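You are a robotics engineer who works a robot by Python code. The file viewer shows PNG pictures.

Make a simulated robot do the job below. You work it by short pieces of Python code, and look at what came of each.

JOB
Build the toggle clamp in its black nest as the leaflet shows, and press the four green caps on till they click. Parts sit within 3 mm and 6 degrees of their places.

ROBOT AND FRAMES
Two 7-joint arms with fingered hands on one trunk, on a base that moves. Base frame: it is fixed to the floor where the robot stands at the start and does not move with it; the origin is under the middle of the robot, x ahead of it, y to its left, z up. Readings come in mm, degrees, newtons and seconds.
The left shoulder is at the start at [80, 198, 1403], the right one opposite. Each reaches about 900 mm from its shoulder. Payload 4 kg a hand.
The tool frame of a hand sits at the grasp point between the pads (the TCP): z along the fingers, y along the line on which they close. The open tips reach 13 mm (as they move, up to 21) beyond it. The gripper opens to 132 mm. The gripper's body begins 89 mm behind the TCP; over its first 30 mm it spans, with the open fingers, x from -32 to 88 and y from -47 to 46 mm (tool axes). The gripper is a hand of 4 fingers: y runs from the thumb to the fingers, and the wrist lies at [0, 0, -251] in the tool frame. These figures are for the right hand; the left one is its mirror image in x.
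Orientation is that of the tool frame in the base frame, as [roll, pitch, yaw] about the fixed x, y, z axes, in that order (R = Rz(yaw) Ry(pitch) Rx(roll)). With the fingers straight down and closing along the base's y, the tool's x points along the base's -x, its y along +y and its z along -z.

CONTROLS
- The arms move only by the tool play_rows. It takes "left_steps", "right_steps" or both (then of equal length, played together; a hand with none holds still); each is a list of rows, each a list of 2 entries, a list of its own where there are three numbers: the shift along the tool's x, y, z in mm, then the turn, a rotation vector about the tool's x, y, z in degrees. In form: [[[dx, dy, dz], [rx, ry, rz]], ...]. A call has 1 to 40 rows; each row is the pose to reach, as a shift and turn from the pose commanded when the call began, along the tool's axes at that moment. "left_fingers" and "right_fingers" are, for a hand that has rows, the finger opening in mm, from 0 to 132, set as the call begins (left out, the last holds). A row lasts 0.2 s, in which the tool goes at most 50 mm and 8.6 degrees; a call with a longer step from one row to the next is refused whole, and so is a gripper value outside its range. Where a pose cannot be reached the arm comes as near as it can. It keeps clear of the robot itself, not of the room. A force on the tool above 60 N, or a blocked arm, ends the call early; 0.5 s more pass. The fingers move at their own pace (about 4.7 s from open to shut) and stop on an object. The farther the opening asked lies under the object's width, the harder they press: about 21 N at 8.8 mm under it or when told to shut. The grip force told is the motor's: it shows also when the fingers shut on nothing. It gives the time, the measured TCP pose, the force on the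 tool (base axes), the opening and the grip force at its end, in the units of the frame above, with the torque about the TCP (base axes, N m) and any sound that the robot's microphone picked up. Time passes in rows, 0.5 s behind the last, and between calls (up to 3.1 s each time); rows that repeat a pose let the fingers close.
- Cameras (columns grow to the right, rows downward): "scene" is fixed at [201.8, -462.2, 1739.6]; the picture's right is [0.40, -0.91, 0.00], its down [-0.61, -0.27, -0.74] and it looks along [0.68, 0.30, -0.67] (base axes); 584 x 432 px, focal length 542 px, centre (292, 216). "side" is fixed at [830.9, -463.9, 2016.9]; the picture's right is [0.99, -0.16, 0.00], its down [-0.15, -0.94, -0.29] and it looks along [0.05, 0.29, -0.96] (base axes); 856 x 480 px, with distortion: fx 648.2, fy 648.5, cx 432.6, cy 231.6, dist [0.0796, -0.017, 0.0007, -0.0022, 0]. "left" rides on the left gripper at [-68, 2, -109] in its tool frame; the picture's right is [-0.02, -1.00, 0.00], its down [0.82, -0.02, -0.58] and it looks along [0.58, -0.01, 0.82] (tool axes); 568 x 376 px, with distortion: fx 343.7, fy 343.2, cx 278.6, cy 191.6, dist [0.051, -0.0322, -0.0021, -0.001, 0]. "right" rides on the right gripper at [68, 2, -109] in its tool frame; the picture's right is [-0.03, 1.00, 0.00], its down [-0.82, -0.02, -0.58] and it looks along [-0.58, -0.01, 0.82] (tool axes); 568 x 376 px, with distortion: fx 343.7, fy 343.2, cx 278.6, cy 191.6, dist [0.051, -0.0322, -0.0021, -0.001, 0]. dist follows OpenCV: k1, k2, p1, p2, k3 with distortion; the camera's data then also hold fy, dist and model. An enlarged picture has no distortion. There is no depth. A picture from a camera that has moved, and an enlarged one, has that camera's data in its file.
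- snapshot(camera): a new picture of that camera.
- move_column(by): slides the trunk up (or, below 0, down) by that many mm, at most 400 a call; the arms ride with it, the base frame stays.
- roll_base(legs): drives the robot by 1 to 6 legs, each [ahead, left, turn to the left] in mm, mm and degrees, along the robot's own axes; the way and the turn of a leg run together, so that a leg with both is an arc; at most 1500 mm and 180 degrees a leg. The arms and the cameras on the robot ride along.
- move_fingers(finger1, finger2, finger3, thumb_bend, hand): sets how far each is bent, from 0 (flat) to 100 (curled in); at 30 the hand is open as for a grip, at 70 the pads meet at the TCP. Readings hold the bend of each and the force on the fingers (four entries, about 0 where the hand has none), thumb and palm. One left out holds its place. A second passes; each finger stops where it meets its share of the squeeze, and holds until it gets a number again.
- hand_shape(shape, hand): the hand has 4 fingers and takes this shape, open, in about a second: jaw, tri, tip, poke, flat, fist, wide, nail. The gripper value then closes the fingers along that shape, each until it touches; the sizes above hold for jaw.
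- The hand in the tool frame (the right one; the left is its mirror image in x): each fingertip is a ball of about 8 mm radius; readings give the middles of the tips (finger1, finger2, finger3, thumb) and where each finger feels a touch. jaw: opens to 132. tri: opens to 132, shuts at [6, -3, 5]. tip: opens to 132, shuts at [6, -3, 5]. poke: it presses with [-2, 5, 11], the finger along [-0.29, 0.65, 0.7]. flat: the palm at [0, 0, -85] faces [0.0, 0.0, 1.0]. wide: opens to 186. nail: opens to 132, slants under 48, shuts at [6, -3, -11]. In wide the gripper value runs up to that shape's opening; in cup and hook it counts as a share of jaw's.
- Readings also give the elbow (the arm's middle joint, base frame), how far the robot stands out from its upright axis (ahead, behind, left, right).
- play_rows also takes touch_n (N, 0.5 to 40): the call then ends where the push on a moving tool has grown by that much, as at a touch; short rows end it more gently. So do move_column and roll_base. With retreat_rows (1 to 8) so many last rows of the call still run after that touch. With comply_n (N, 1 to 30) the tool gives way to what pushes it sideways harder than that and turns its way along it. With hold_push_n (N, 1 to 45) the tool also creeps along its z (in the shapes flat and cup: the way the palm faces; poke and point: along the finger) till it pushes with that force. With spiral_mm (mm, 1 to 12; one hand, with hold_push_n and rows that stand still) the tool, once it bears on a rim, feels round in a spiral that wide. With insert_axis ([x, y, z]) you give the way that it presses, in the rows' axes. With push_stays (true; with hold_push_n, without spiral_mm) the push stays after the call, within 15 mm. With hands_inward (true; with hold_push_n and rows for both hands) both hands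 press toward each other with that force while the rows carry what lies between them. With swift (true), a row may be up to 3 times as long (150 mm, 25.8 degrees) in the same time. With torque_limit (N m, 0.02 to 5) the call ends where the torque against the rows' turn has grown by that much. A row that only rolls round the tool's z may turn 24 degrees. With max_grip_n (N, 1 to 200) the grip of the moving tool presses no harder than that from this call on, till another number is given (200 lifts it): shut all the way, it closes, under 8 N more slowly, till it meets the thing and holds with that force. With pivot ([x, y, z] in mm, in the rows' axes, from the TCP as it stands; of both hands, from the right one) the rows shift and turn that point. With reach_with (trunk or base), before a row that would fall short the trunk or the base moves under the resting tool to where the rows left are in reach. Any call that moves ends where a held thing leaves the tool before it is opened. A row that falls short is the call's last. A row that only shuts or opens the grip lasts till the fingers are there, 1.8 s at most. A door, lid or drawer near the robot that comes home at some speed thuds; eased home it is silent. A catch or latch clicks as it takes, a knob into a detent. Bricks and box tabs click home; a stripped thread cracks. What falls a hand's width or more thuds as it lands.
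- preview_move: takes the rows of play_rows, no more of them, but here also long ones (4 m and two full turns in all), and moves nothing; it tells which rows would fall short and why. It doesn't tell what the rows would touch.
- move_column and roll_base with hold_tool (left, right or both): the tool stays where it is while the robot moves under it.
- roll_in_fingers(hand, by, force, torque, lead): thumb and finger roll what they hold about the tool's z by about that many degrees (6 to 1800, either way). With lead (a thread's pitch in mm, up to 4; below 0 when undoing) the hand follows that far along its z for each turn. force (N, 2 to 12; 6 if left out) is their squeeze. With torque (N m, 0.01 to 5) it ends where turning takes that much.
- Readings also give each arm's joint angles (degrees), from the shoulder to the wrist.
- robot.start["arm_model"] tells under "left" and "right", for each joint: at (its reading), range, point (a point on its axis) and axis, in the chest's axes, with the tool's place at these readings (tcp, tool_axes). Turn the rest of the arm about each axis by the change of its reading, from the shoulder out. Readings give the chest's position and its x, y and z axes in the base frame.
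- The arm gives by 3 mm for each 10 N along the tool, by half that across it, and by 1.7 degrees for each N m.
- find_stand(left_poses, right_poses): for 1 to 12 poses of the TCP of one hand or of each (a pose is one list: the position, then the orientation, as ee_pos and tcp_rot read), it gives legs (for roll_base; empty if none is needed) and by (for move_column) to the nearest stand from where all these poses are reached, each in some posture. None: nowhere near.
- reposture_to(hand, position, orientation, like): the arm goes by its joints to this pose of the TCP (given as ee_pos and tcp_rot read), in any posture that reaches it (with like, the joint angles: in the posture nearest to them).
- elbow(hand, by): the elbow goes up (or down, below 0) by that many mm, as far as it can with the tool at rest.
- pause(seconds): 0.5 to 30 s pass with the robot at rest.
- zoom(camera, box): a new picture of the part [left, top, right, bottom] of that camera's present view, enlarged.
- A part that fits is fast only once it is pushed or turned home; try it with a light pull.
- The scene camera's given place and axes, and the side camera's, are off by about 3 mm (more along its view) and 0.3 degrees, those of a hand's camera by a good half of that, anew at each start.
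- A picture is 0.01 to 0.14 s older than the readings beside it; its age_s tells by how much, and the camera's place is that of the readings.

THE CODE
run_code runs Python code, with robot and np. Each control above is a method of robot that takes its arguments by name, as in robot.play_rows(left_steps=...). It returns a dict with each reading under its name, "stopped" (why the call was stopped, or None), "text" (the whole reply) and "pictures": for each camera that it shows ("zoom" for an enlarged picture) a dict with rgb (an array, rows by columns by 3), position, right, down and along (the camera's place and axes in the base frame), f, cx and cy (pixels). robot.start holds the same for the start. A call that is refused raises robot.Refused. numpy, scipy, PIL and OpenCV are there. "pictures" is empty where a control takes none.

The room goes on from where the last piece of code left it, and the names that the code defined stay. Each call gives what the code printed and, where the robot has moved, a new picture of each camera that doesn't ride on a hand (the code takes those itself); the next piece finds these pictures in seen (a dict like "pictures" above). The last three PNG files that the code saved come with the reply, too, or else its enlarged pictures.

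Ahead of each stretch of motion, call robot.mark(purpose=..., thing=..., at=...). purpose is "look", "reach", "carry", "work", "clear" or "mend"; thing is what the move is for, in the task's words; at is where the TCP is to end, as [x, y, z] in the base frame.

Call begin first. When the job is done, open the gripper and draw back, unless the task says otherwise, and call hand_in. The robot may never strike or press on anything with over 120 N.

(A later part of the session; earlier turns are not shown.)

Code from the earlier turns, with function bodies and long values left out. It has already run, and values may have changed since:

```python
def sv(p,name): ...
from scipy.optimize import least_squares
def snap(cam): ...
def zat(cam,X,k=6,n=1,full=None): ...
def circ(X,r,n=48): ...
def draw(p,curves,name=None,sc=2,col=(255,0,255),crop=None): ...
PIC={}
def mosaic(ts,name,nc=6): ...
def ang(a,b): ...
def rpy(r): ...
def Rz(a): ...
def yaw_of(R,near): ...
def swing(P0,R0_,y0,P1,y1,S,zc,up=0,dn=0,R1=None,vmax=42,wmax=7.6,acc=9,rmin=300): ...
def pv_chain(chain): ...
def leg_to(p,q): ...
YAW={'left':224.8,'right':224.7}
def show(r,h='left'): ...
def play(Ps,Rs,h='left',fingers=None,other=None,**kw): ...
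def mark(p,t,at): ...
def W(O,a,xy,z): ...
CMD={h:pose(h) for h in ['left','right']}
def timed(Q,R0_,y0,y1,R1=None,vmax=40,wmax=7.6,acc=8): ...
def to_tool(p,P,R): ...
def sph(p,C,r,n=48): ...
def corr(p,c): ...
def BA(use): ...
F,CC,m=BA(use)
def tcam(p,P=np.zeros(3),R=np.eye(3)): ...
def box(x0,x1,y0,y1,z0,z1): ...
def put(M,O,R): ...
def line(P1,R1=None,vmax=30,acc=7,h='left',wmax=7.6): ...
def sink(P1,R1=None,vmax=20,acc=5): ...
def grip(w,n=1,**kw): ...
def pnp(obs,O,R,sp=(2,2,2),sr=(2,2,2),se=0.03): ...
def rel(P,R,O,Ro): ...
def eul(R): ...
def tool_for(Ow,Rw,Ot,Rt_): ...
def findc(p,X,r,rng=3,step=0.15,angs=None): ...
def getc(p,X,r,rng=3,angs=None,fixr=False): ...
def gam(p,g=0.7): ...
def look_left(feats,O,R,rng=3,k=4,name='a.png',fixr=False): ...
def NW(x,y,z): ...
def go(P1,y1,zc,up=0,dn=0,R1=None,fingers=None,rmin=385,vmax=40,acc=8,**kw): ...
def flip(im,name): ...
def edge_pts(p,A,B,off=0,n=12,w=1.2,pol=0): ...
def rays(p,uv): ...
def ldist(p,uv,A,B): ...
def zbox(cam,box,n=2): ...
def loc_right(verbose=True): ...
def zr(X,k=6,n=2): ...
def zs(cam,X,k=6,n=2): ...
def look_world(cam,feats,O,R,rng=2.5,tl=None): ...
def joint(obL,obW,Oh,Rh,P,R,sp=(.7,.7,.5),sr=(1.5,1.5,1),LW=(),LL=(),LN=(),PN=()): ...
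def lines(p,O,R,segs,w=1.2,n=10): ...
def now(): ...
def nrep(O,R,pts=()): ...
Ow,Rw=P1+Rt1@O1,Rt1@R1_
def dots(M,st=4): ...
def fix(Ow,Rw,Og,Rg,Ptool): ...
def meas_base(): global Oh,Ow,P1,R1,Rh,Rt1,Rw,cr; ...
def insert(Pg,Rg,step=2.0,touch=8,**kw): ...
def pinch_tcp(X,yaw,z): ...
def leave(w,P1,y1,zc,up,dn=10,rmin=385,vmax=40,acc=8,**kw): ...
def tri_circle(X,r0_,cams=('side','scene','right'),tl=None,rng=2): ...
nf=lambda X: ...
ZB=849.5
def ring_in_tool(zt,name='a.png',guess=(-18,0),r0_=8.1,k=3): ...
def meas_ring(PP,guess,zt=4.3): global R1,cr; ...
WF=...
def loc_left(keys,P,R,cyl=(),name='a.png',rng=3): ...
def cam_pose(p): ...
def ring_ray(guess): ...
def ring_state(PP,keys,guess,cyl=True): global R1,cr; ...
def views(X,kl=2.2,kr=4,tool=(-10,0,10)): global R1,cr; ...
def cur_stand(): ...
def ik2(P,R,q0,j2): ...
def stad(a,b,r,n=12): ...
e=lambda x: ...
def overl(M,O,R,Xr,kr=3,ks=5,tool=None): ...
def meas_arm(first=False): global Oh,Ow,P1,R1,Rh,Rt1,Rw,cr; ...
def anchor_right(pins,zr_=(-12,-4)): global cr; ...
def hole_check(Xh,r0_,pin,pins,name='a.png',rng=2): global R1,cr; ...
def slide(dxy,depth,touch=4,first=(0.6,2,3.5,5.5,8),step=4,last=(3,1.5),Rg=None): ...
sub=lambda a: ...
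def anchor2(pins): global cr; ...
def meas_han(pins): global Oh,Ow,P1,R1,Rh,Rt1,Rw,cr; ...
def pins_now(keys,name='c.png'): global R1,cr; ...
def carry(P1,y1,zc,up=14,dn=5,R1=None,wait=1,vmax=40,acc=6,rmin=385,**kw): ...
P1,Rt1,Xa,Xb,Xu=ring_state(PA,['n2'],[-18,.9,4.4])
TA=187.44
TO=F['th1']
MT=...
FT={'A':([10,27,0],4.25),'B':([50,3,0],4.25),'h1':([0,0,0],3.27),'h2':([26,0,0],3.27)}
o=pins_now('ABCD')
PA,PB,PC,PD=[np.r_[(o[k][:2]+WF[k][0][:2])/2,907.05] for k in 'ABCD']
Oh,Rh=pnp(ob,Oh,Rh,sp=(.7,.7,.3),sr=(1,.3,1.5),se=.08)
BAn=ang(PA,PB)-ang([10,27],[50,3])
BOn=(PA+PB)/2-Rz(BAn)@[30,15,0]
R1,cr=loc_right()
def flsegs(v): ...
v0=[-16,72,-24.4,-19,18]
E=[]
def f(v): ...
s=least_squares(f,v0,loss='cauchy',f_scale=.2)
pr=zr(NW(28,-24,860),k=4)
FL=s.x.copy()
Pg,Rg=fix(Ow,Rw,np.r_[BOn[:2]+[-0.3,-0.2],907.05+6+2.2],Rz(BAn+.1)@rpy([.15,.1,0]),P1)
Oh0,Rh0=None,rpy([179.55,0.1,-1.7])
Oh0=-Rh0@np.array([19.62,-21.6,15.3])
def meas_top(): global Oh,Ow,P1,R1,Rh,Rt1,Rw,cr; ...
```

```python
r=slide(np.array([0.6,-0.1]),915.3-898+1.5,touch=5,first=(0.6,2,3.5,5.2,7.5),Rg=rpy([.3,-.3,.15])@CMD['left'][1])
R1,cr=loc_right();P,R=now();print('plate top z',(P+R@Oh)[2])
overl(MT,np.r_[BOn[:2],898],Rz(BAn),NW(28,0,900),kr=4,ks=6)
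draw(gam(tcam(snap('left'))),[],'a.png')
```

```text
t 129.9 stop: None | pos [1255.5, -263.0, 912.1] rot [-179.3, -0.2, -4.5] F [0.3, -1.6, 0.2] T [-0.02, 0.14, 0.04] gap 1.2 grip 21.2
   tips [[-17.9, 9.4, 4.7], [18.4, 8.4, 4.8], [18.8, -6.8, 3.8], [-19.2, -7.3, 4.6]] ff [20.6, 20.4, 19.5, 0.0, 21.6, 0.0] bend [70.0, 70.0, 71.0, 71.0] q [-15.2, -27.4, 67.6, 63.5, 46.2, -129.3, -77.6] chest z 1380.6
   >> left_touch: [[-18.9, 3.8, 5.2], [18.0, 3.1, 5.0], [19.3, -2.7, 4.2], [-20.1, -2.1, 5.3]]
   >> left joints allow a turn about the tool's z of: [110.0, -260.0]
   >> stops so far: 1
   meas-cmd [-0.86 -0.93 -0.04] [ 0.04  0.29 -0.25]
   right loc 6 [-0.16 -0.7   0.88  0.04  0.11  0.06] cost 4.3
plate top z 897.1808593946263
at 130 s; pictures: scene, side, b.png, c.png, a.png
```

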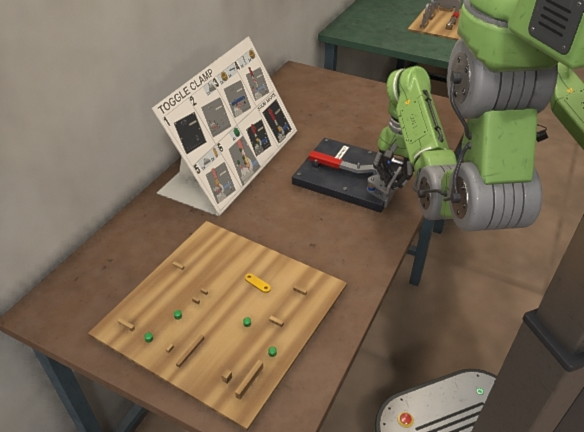

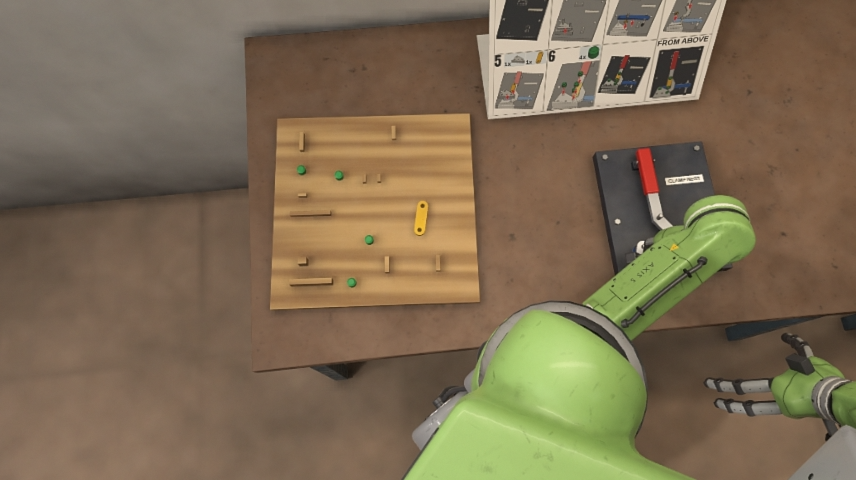

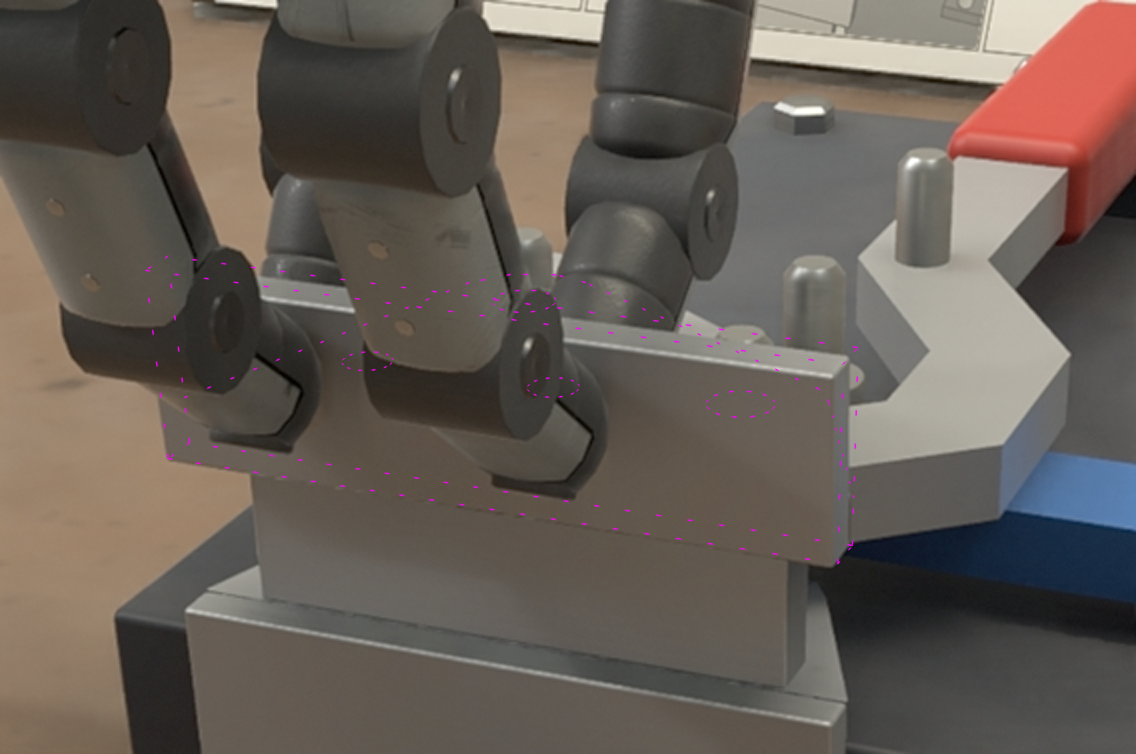

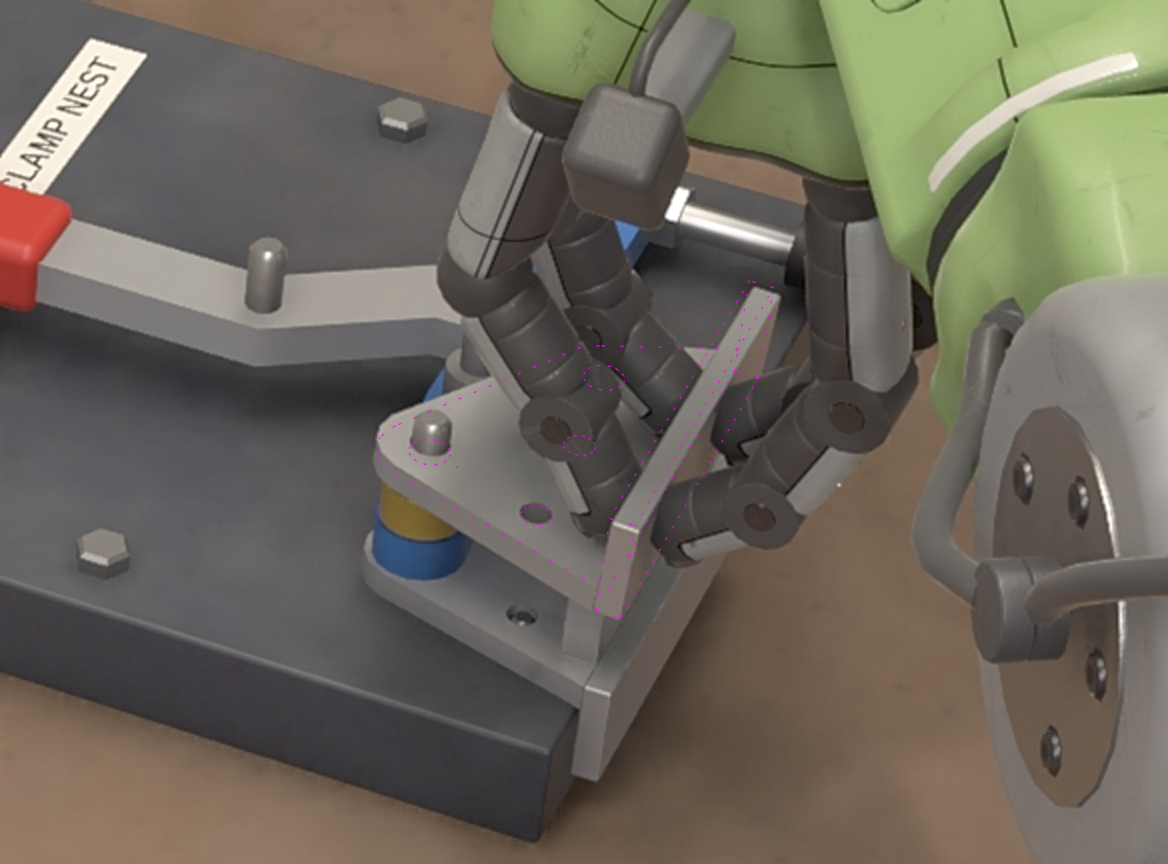

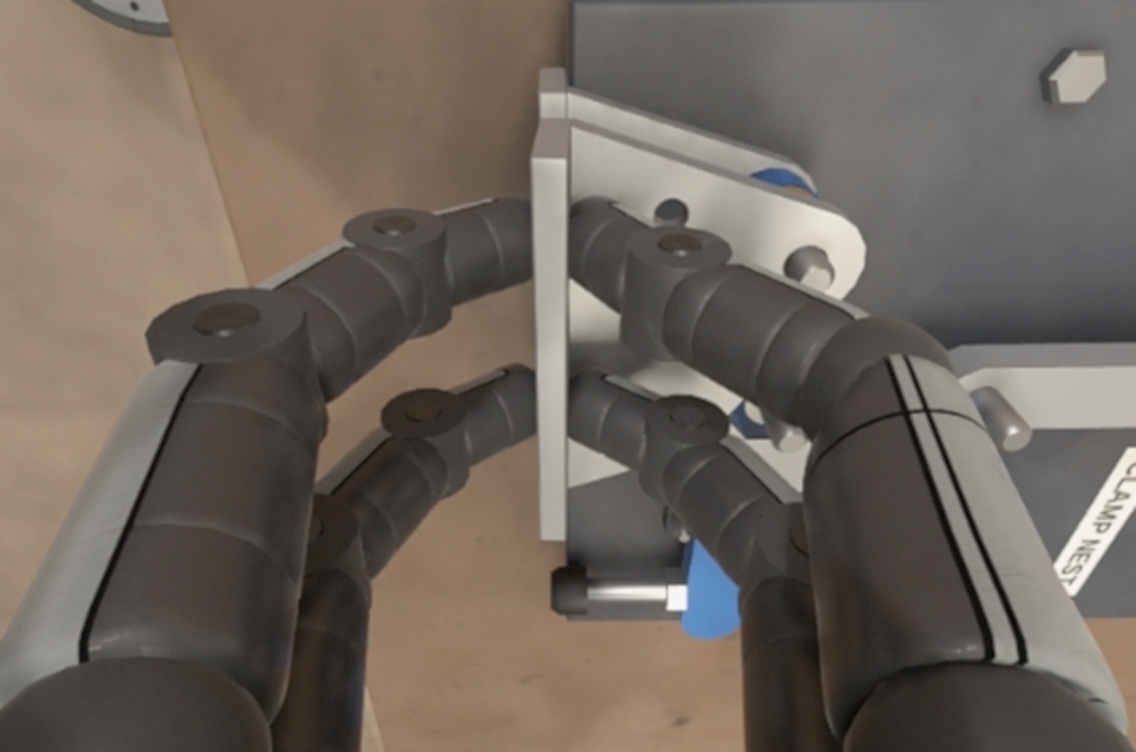

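```python
mark('clear','top plate',CMD['left'][0])
r=grip(14)
overl(MT,np.r_[BOn[:2],897.8],Rz(BAn),NW(28,0,900),kr=4,ks=6)
draw(gam(tcam(snap('left'))),[],'a.png')
```

```text
t 131.4 stop: None | pos [1255.4, -263.2, 911.8] rot [-179.2, -0.3, -4.4] F [0.5, 1.3, 2.4] T [0.03, 0.05, 0.0] gap 15.8 grip 6.9
   tips [[-18.1, 14.4, 4.6], [18.1, 13.4, 5.1], [17.5, -14.2, 4.1], [-19.1, -16.3, 5.2]] ff [0.0, 0.0, 0.2, 0.0, 3.1, 0.0] bend [66.0, 66.0, 66.0, 64.0] q [-15.3, -27.5, 67.4, 63.6, 45.9, -129.1, -77.7] chest z 1382.2
   >> left_mean force: [-0.01, -0.5, 2.52]
   >> left_touch: [-, -, -, [-20.3, -17.3, 13.9]]
   >> right_mean force: [-0.2, 0.07, -0.12]
   >> left joints allow a turn about the tool's z of: [110.0, -260.0]
   >> stops so far: 1
   meas-cmd [-0.96 -1.13 -0.34] [ 0.13  0.19 -0.15]
at 131 s; pictures: scene, side, b.png, c.png, a.png
```

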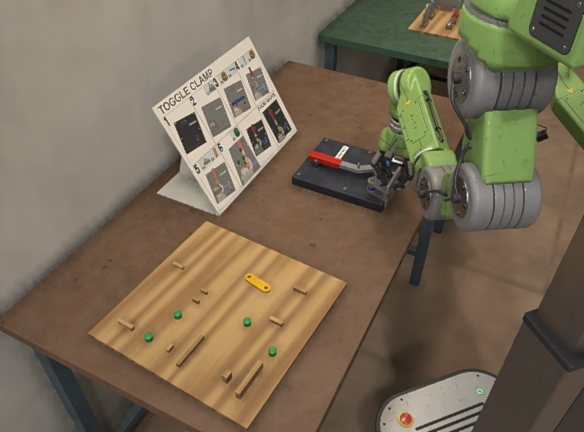

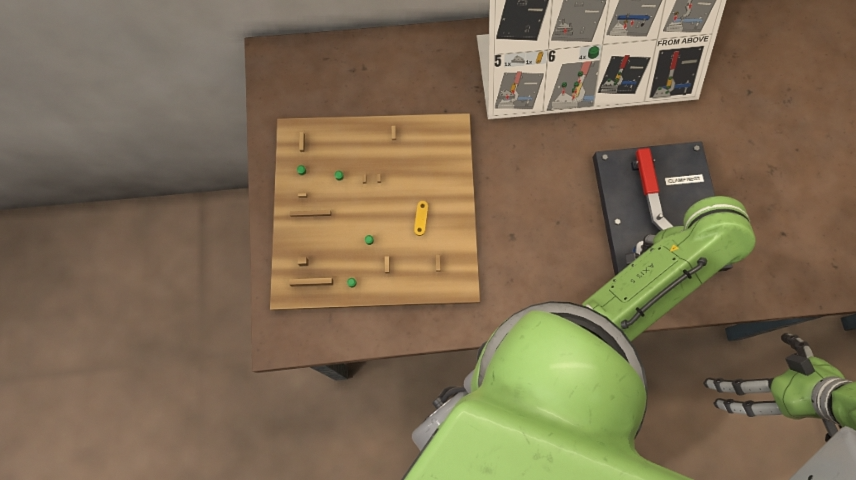

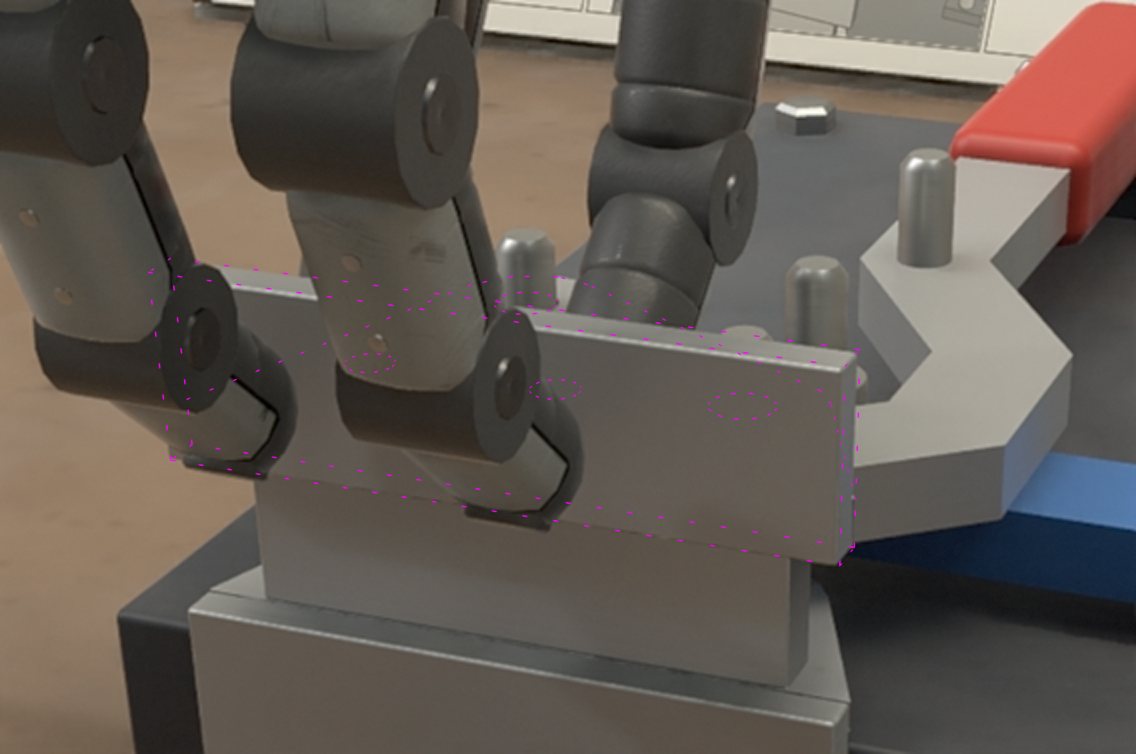

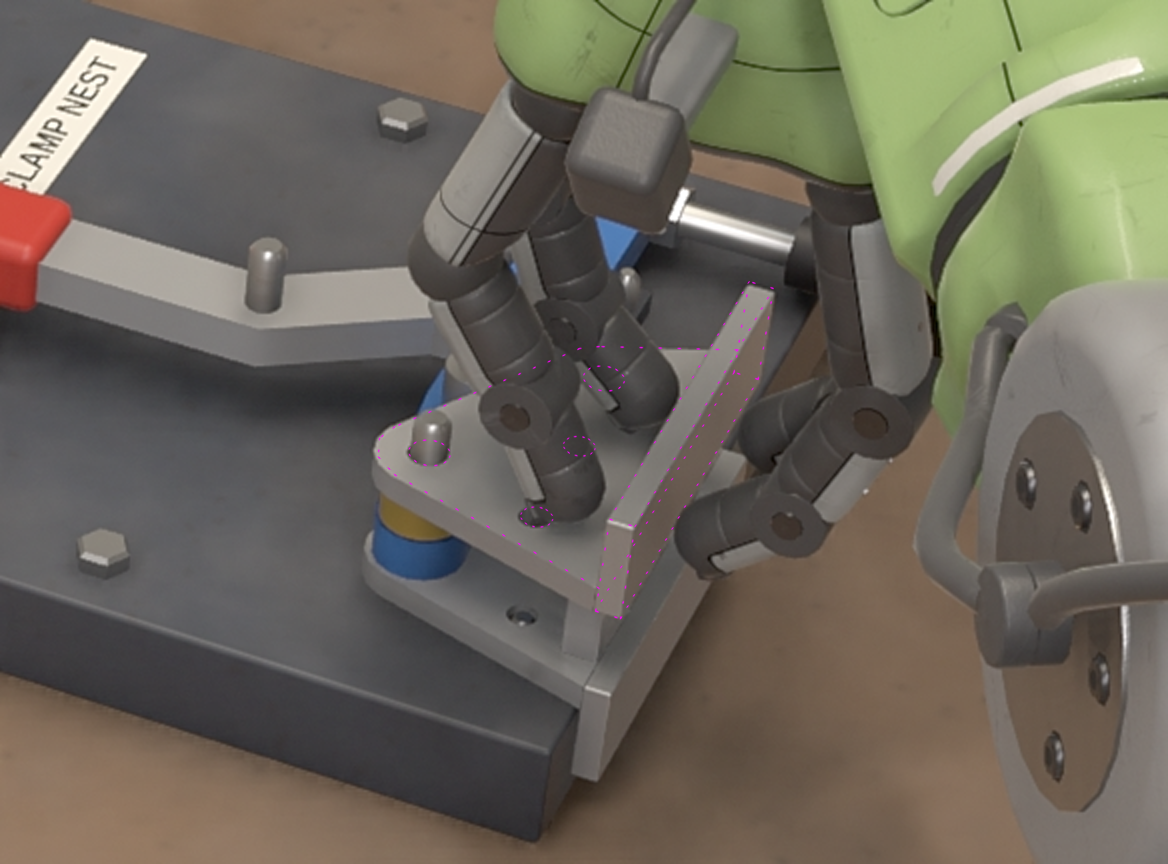

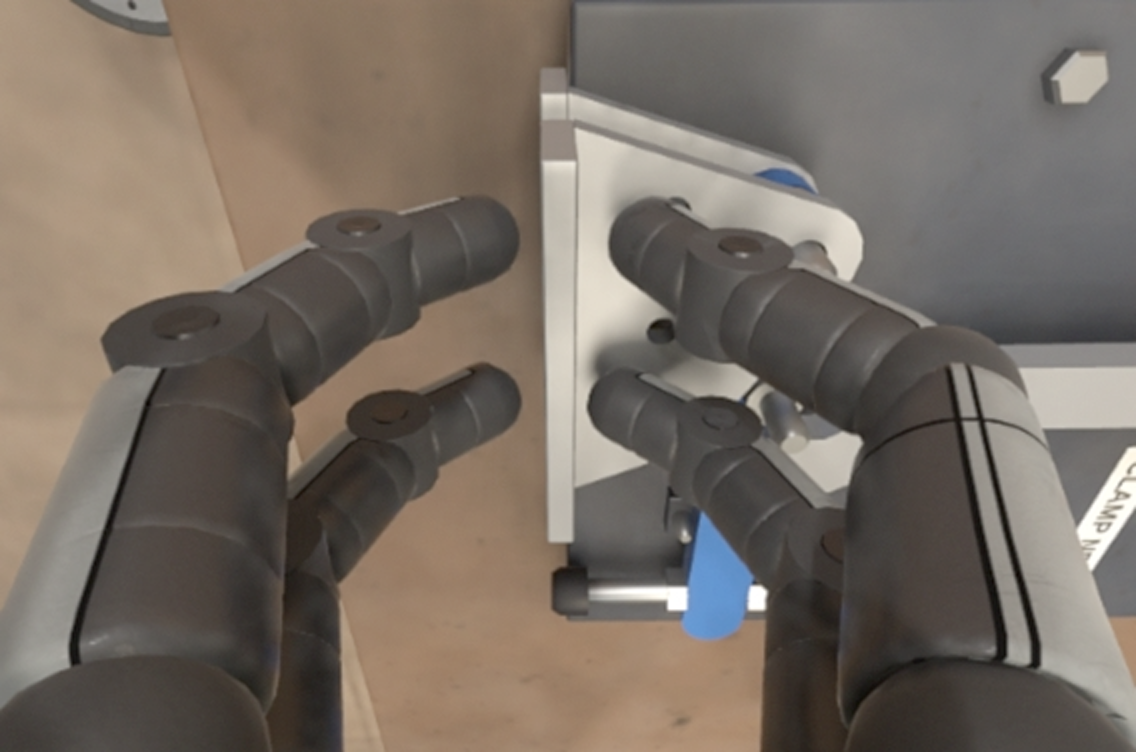

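```python
LA=ang(F['lk2'],F['lk1']);LO=(F['lk1']+F['lk2'])/2;print(LA,LO)
pk=corr(PIC['lk1','side'],CC['side'])
print([np.median(ldist(pk,edge_pts(pk,LO+Rz(LA)@[-18,y,0],LO+Rz(LA)@[18,y,0],0,10,1.5),LO+Rz(LA)@[-18,0,0],LO+Rz(LA)@[18,0,0])) for y in(-10,10)])
CMD['left']=(CMD['left'][0]+[-1.1,-0.6,-0.8],rpy([0.08,0.2,0])@CMD['left'][1])
GL=np.r_[LO[:2]+[0.8,0],ZB+14.1]
mark('reach','yellow link',GL)
r=go(GL+[0,0,20],LA,942,up=22,dn=8,rmin=380,acc=7)
ML=[stad([-24,0],[24,0],10),circ([-24,0,0],4.25),circ([24,0,0],4.25)];FK={'1':([-24,0,0],4.25),'2':([24,0,0],4.25)}
P,R=now();Oh,Rh=rel(P,R,LO,Rz(LA));ob=look_left(FK,Oh,Rh,rng=3.5,name=None);Oh,Rh=pnp(ob,Oh,Rh,sp=(2,2,.6),sr=(.1,.1,.4),se=.08);T=-Rh.T@Oh;print('tcp in link frame',T,eul(Rh))
draw(gam(tcam(snap('left'))),put(ML,Oh,Rh),'a.png')
R1,cr=loc_right();anchor_right([PD],zr_=(-13,-5));tl=[]
for k in 'ACD':
    X,e_=tri_circle(WF[k][0],2.75,cams=('side','right'),tl=tl,rng=1);print(k,X,nf(X),e_);o[k]=X
print(np.linalg.norm(o['C']-o['D']));sv(zs('side',NW(40,30,890),k=6,n=1),'b.png')
```

```text
74.35706620747779 [865.92 -84.49 855.46]
[np.float64(-9.99042803135088), np.float64(10.076913536872988)]
19 every row is in reach
t 132.0 stop: stopped in row 2 (left hand): the held thing left the tool; the commanded pose is now the measured one | pos [1255.4, -262.7, 917.6] rot [-179.3, -0.2, -4.4] F [0.2, 0.6, 1.0] T [0.02, -0.05, 0.0] gap 14.4 grip 0.0
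   tips [[-17.7, 16.0, 4.7], [17.4, 16.1, 6.0], [18.0, -15.7, 5.2], [-19.3, -14.5, 4.6]] ff [0.0, 0.1, 0.1, 0.0, 0.0, 0.0] bend [65.0, 65.0, 65.0, 66.0] q [-15.3, -27.6, 68.4, 63.4, 46.6, -130.1, -77.0] chest z 1382.2
   >> left joints allow a turn about the tool's z of: [110.0, -260.0]
   >> stops so far: 1
   >> stopped in row 2 (left hand): the held thing left the tool; the commanded pose is now the measured one
code9:20: RuntimeWarning: invalid value encountered in divide
  Q=P[np.arange(len(a)),j][ok];w=np.minimum(w/np.median(w),1.0)[ok]
    1 d [-3.5 -3.5  0. ] r 4.25 e nan
    2 d [-3.5 -3.5  0. ] r 4.25 e nan
   pnp change [ 2.74  2.77  0.03 -0.03  0.01 -0.16] cost 2.4
tcp in link frame [ -63.97 -419.18   62.14] [-179.88   -0.82  -78.97]
   right loc 6 [-0.15 -0.67  0.79  0.03  0.12  0.08] cost 3.8
   anchor [[-0.07, -0.02, 0.0]]
A [1245.85 -212.37  906.57] [  9.01  28.22 906.57] 0.08
C [1287.21 -213.3   907.57] [ 50.36  29.45 907.57] 0.11
D [1289.02 -163.24  906.96] [ 49.54  79.54 906.96] 0.01
50.102878219405945
at 132 s; pictures: scene, side, a.png, b.png
```

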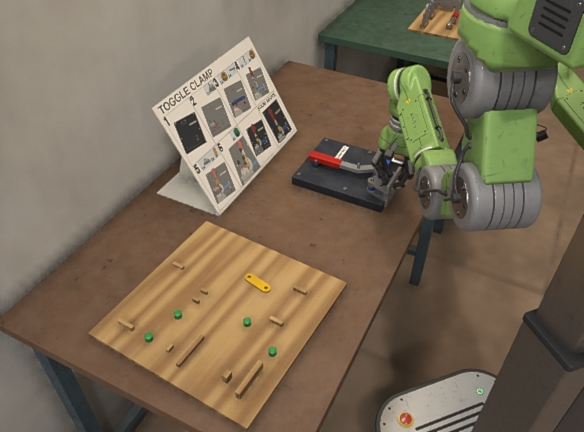

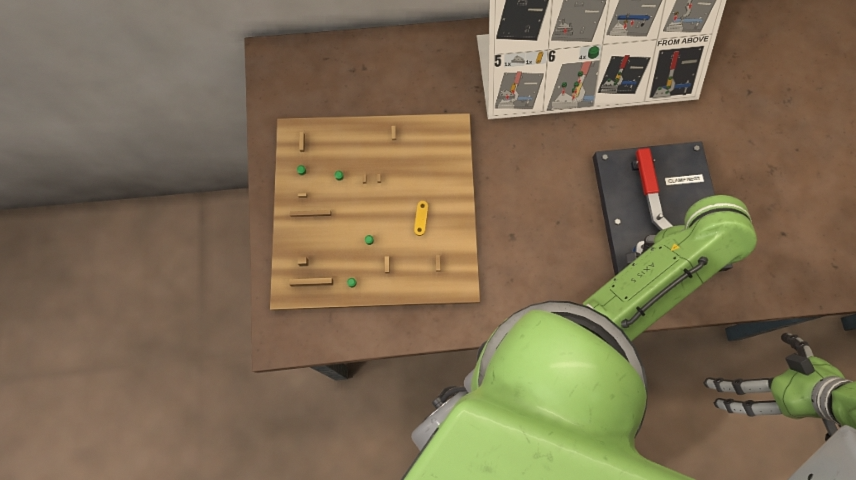

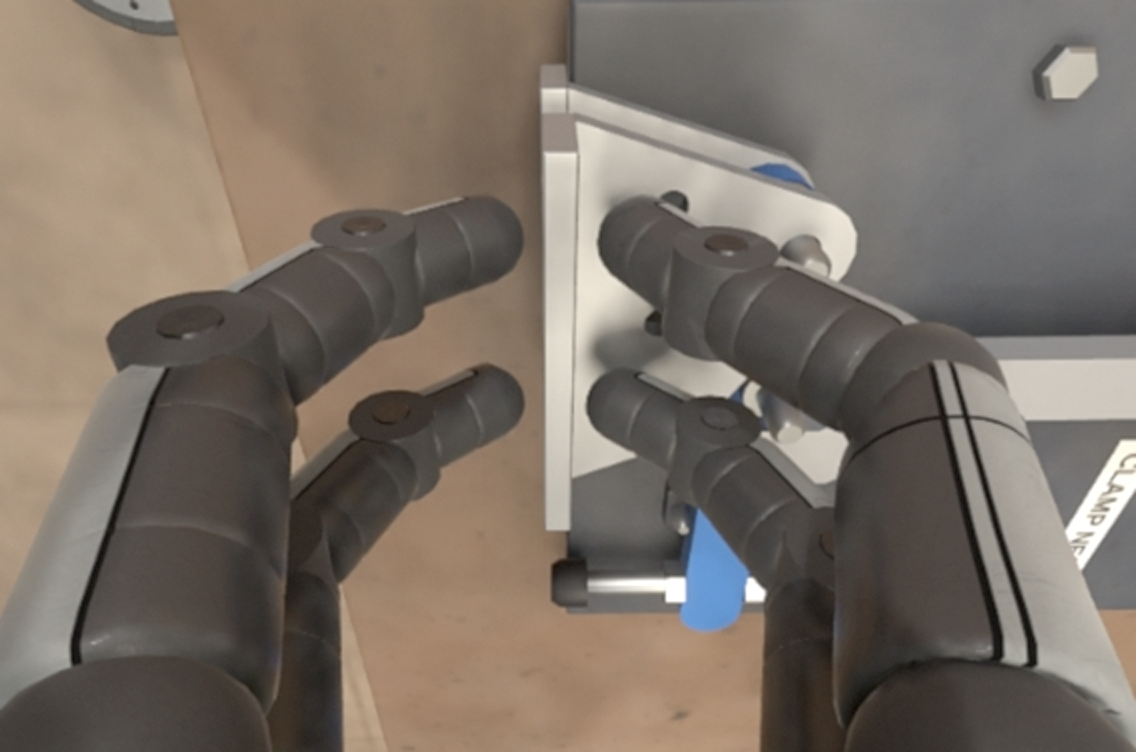

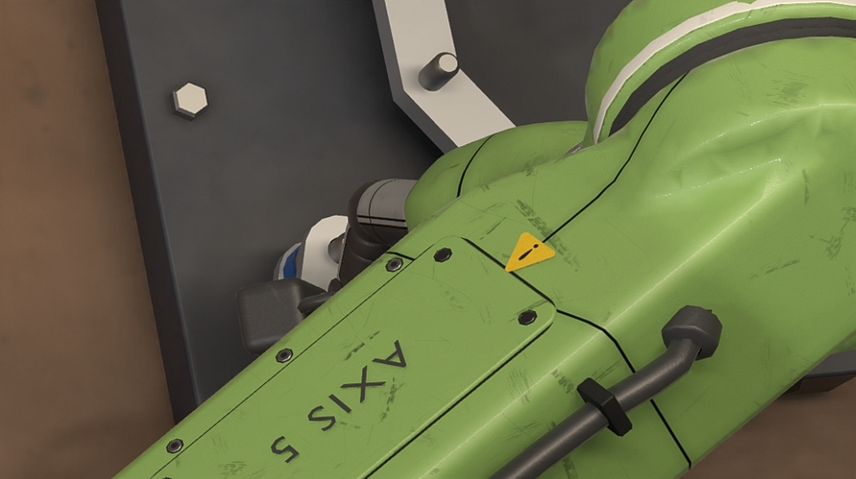

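```python
YAW['left']=-4.4;CMD['left']=now()
r=go(GL+[0,0,20],LA,942,up=16,dn=8,rmin=380,acc=7,fingers=29)
assert not r['stopped']
P,R=now();Oh,Rh=rel(P,R,LO,Rz(LA));ob=look_left(FK,Oh,Rh,rng=3.5,name=None);Oh,Rh=pnp(ob,Oh,Rh,sp=(2,2,.6),sr=(.1,.1,.4),se=.08);T=-Rh.T@Oh;print('tcp in link frame',T,eul(Rh))
draw(gam(tcam(snap('left'))),put(ML,Oh,Rh),'a.png')
R1,cr=loc_right();anchor_right([PD],zr_=(-13,-5));tl=[]
for k in 'ACD':
    X,e_=tri_circle(WF[k][0],2.75,cams=('side','right'),tl=tl,rng=1);print(k,X,nf(X),e_);o[k]=X
print(np.linalg.norm(o['C']-o['D']));sv(zs('side',NW(40,30,890),k=6,n=1),'b.png')
```

```text
18 every row is in reach
t 136.8 stop: None | pos [867.3, -85.7, 884.2] rot [-180.0, 0.1, 74.4] F [-0.4, 0.2, 0.0] T [0.01, 0.01, 0.0] gap 28.8 grip 0.1
   tips [[-19.0, 23.0, 5.0], [17.1, 22.2, 5.2], [17.8, -23.2, 4.8], [-18.7, -23.2, 4.7]] ff [0.0, 0.1, 0.0, 0.1, 0.0, 0.1] bend [61.0, 61.0, 61.0, 61.0] q [56.0, -27.1, 66.6, 59.1, 42.0, -122.1, -74.1] chest z 1381.3
   >> left joints allow a turn about the tool's z of: [110.0, -250.0]
   >> stops so far: 1
   meas-cmd [ 0.58 -1.21  0.6 ] [-0.1   0.03  0.04]
    1 d [ 1.48 -0.55  0.  ] r 4.33 e 0.004
    2 d [ 1.73 -0.41  0.  ] r 4.31 e 0.006
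   pnp change [ 1.33  0.49 -0.52 -0.    0.02 -0.15] cost 0.8
tcp in link frame [-1.53 -1.64 27.67] [179.94   0.11  -0.14]
   right loc 6 [ 0.49 -1.21 -0.27 -0.05  0.1  -0.  ] cost 10.9
   anchor [[0.15, 0.04, -0.0]]
A [1246.59 -213.39  907.07] [  9.8   27.24 907.07] 0.0
C [1286.78 -212.    906.9 ] [ 49.86  30.73 906.9 ] 0.05
D [1289.1  -163.19  906.85] [ 49.62  79.59 906.85] 0.03
48.86359805989331
at 137 s; pictures: scene, side, a.png, b.png
```

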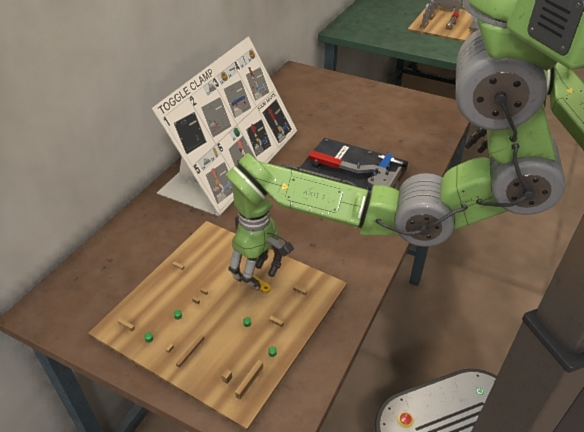

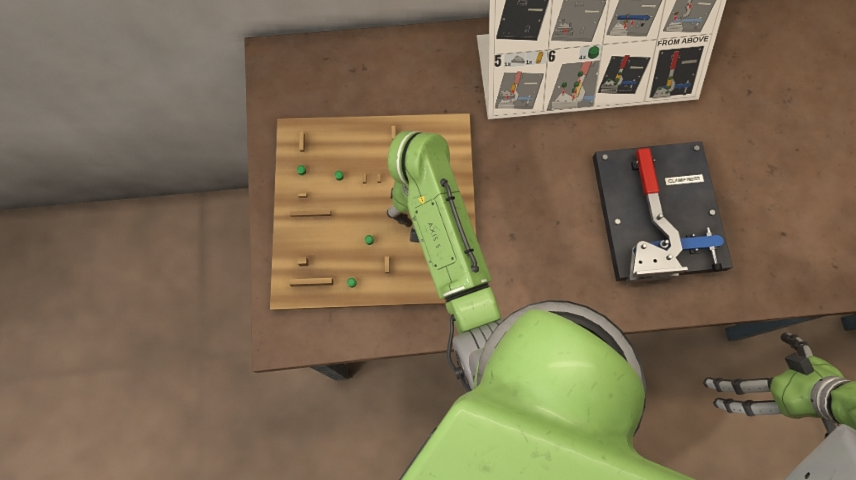

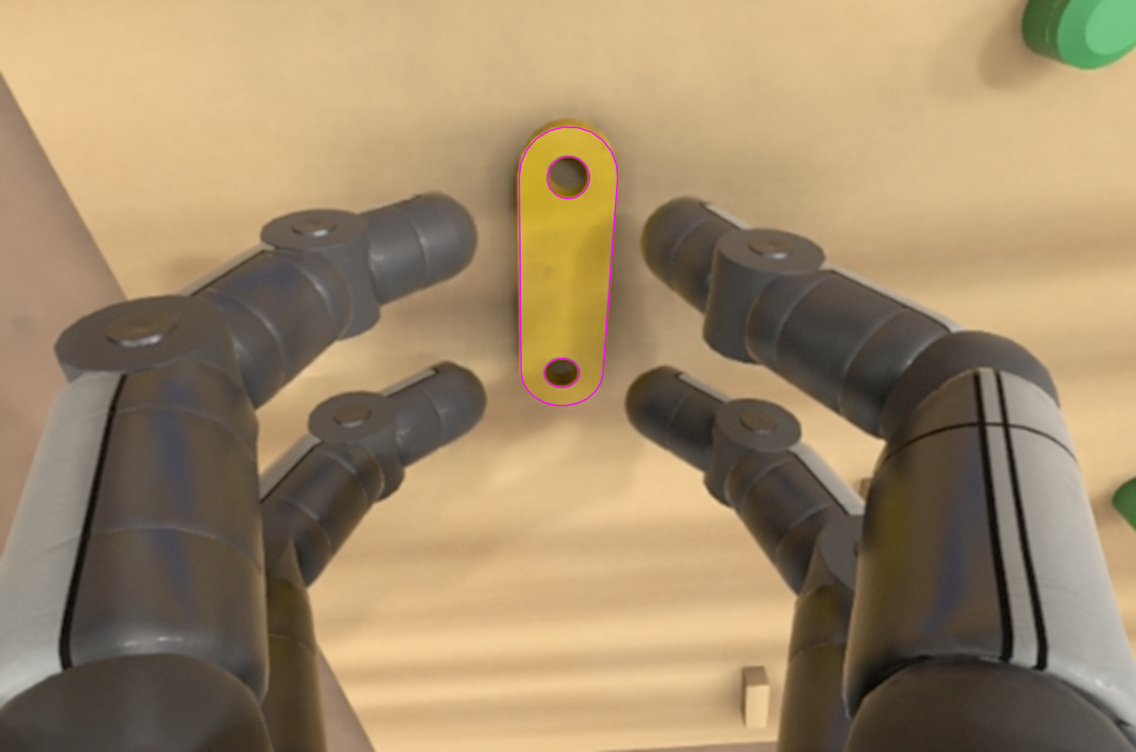

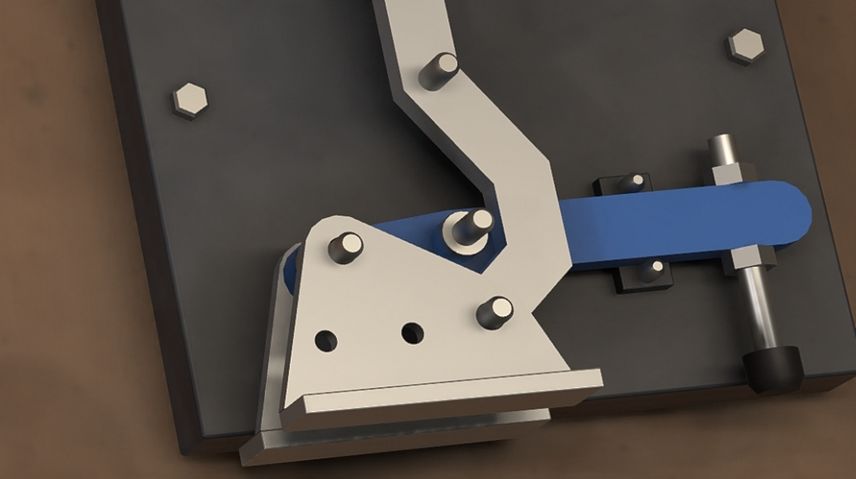

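```python
PA,PC,PD=[np.r_[o[k][:2],907.0] for k in 'ACD'];WF.update(A=(PA,2.75),C=(PC,2.75),D=(PD,2.75))
Pc,Rc=CMD['left'];d=Rz(LA)@(np.array([2.7,0.5,7.0])-T)
u=[.3,.75,1,1,1,1,1];dz=np.array([2.5,7,12,16,18.3,19.6,20.7])
r=play([np.r_[Pc[:2]+a*d[:2],Pc[2]-b] for a,b in zip(u,dz)],[Rc]*7,touch_n=3)
if r['stopped']: CMD['left']=(np.r_[Pc[:2]+d[:2],CMD['left'][0][2]],Rc)
def link_fit(Og,Rg,sp=(1.5,1.5,1.5),sr=(.3,.3,1),name='a.png'):
    ob=look_left(FK,Og,Rg,rng=2.5,name=None);O,R=pnp(ob,Og,Rg,sp=sp,sr=sr,se=.03);print('   link in tool',O,eul(R))
    draw(gam(tcam(zat('left',[0,0,8],k=1.6,full=tcam(snap('left')),n=2))),put(dots(ML),O,R),name);return O,R
Oh,Rh=link_fit(np.array([-2.7,.5,8.1]),Rh)
```

```text
t 138.9 stop: stopped in row 7 (left hand): the force on the tool changed by as much as was asked; the commanded pose now lies on the row's line, as far along as the tool got | pos [868.2, -80.3, 864.7] rot [-180.0, 0.1, 74.4] F [0.4, -0.3, 2.3] T [0.0, 0.0, -0.01] gap 28.8 grip 0.1
   tips [[-19.0, 23.0, 5.0], [17.1, 22.2, 5.2], [17.8, -23.2, 4.8], [-18.7, -23.2, 4.7]] ff [0.4, 0.3, 0.9, 0.1, 0.1, 0.0] bend [61.0, 61.0, 61.0, 61.0] q [55.9, -24.4, 63.1, 57.4, 39.9, -118.3, -76.2] chest z 1381.3
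   >> left_touch: [[-17.9, 22.0, 14.1], [19.7, 21.8, 13.8], [19.0, -22.0, 15.1], -]
   >> left joints allow a turn about the tool's z of: [100.0, -250.0]
   >> stops so far: 1
   >> stopped in row 7 (left hand): the force on the tool changed by as much as was asked; the commanded pose now lies on the row's line, as far along as the tool got
    1 d [-1.68 -0.02  0.  ] r 4.26 e 0.002
    2 d [-2.18  0.02  0.  ] r 4.26 e 0.020
   pnp change [-1.26 -0.01  1.22  0.   -0.03 -0.05] cost 0.7
   link in tool [-3.96  0.49  9.32] [179.94   0.08  -0.19]
at 139 s; pictures: scene, side, a.png
```

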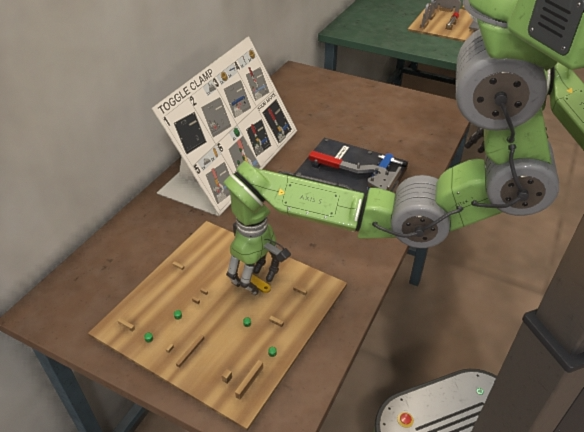

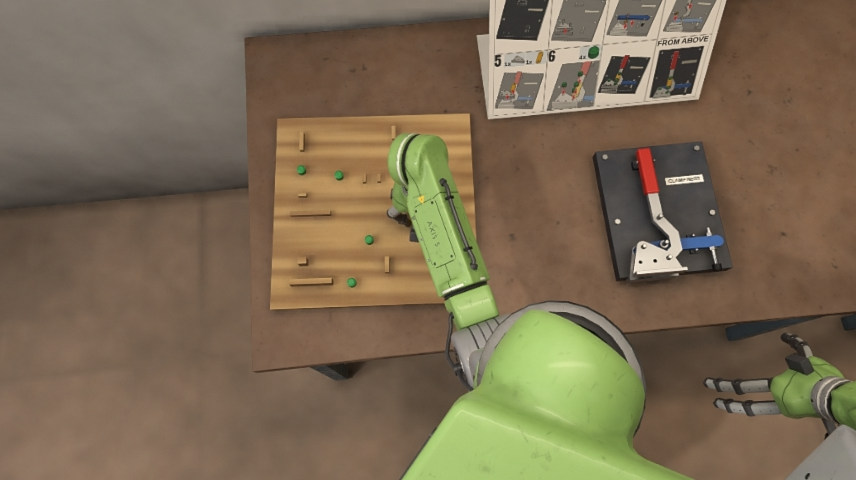

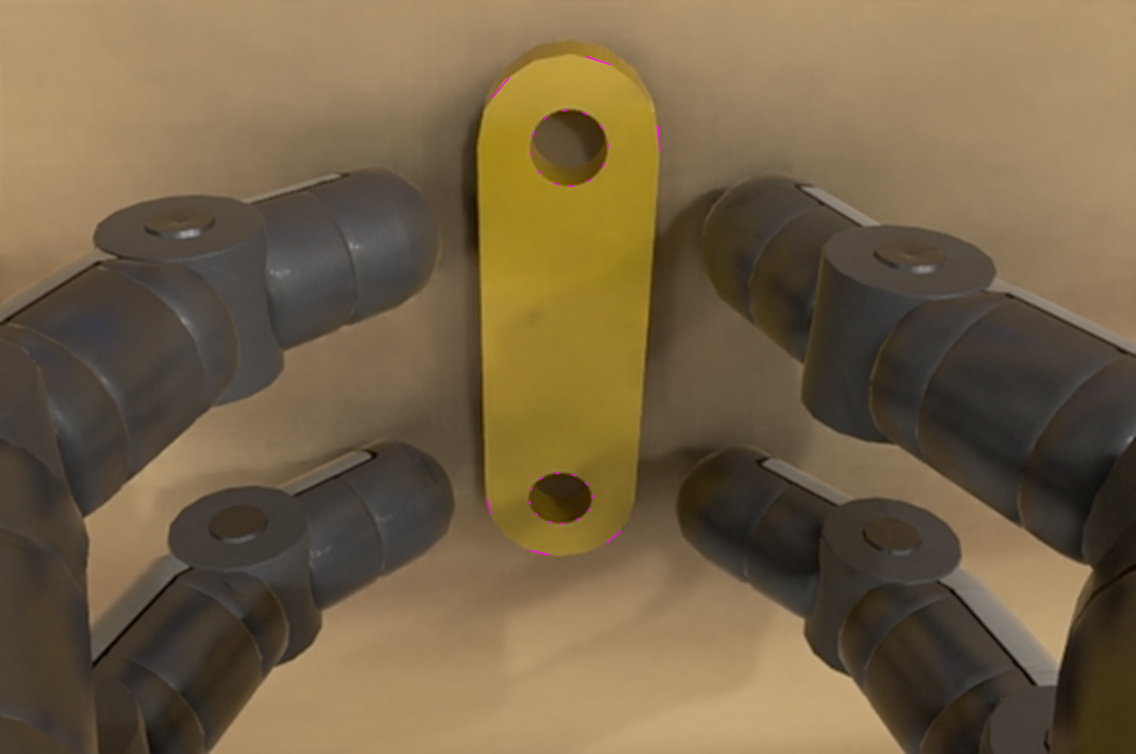

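```python
Pc,Rc=CMD['left']
r=play([Pc]*4,[Rc]*4,fingers=0,max_grip_n=5,hold_push_n=4)
CMD['left']=(np.r_[Pc[:2],CMD['left'][0][2]],Rc)
Oh,Rh=link_fit(Oh-[0,0,.5],Rh)
sv(gam(zs('scene',LO,n=2)),'b.png')
```

```text
t 140.8 stop: None | pos [868.3, -80.5, 867.9] rot [-180.0, -0.1, 74.4] F [1.3, 0.5, 4.9] T [0.08, -0.01, 0.0] gap 12.3 grip 4.5
   tips [[-18.2, 11.9, 4.6], [18.0, 12.2, 4.6], [18.2, -12.4, 3.7], [-19.3, -8.6, 3.0]] ff [3.5, 3.5, 5.0, 0.0, 1.2, 0.0] bend [68.0, 68.0, 68.0, 67.0] q [56.0, -24.7, 63.5, 57.7, 40.2, -118.7, -76.1] chest z 1381.3
   >> left_mean force: [1.3, -0.61, 6.6]
   >> left_touch: [[-16.8, 9.8, 12.1], [18.7, 9.7, 12.1], [16.7, -10.2, 11.9], [-19.4, -10.1, 11.8]]
   >> right_mean force: [0.41, 0.22, -0.06]
   >> left joints allow a turn about the tool's z of: [100.0, -250.0]
   >> stops so far: 1
    1 d [-1.08  0.69  0.  ] r 4.20 e 0.006
    2 d [-2.36  0.57  0.  ] r 4.18 e 0.012
   pnp change [-0.04 -0.66  3.12  0.   -0.13  0.14] cost 2.4
   link in tool [-4.03 -0.18 11.93] [179.94  -0.06  -0.04]
at 141 s; pictures: scene, side, a.png, b.png
```

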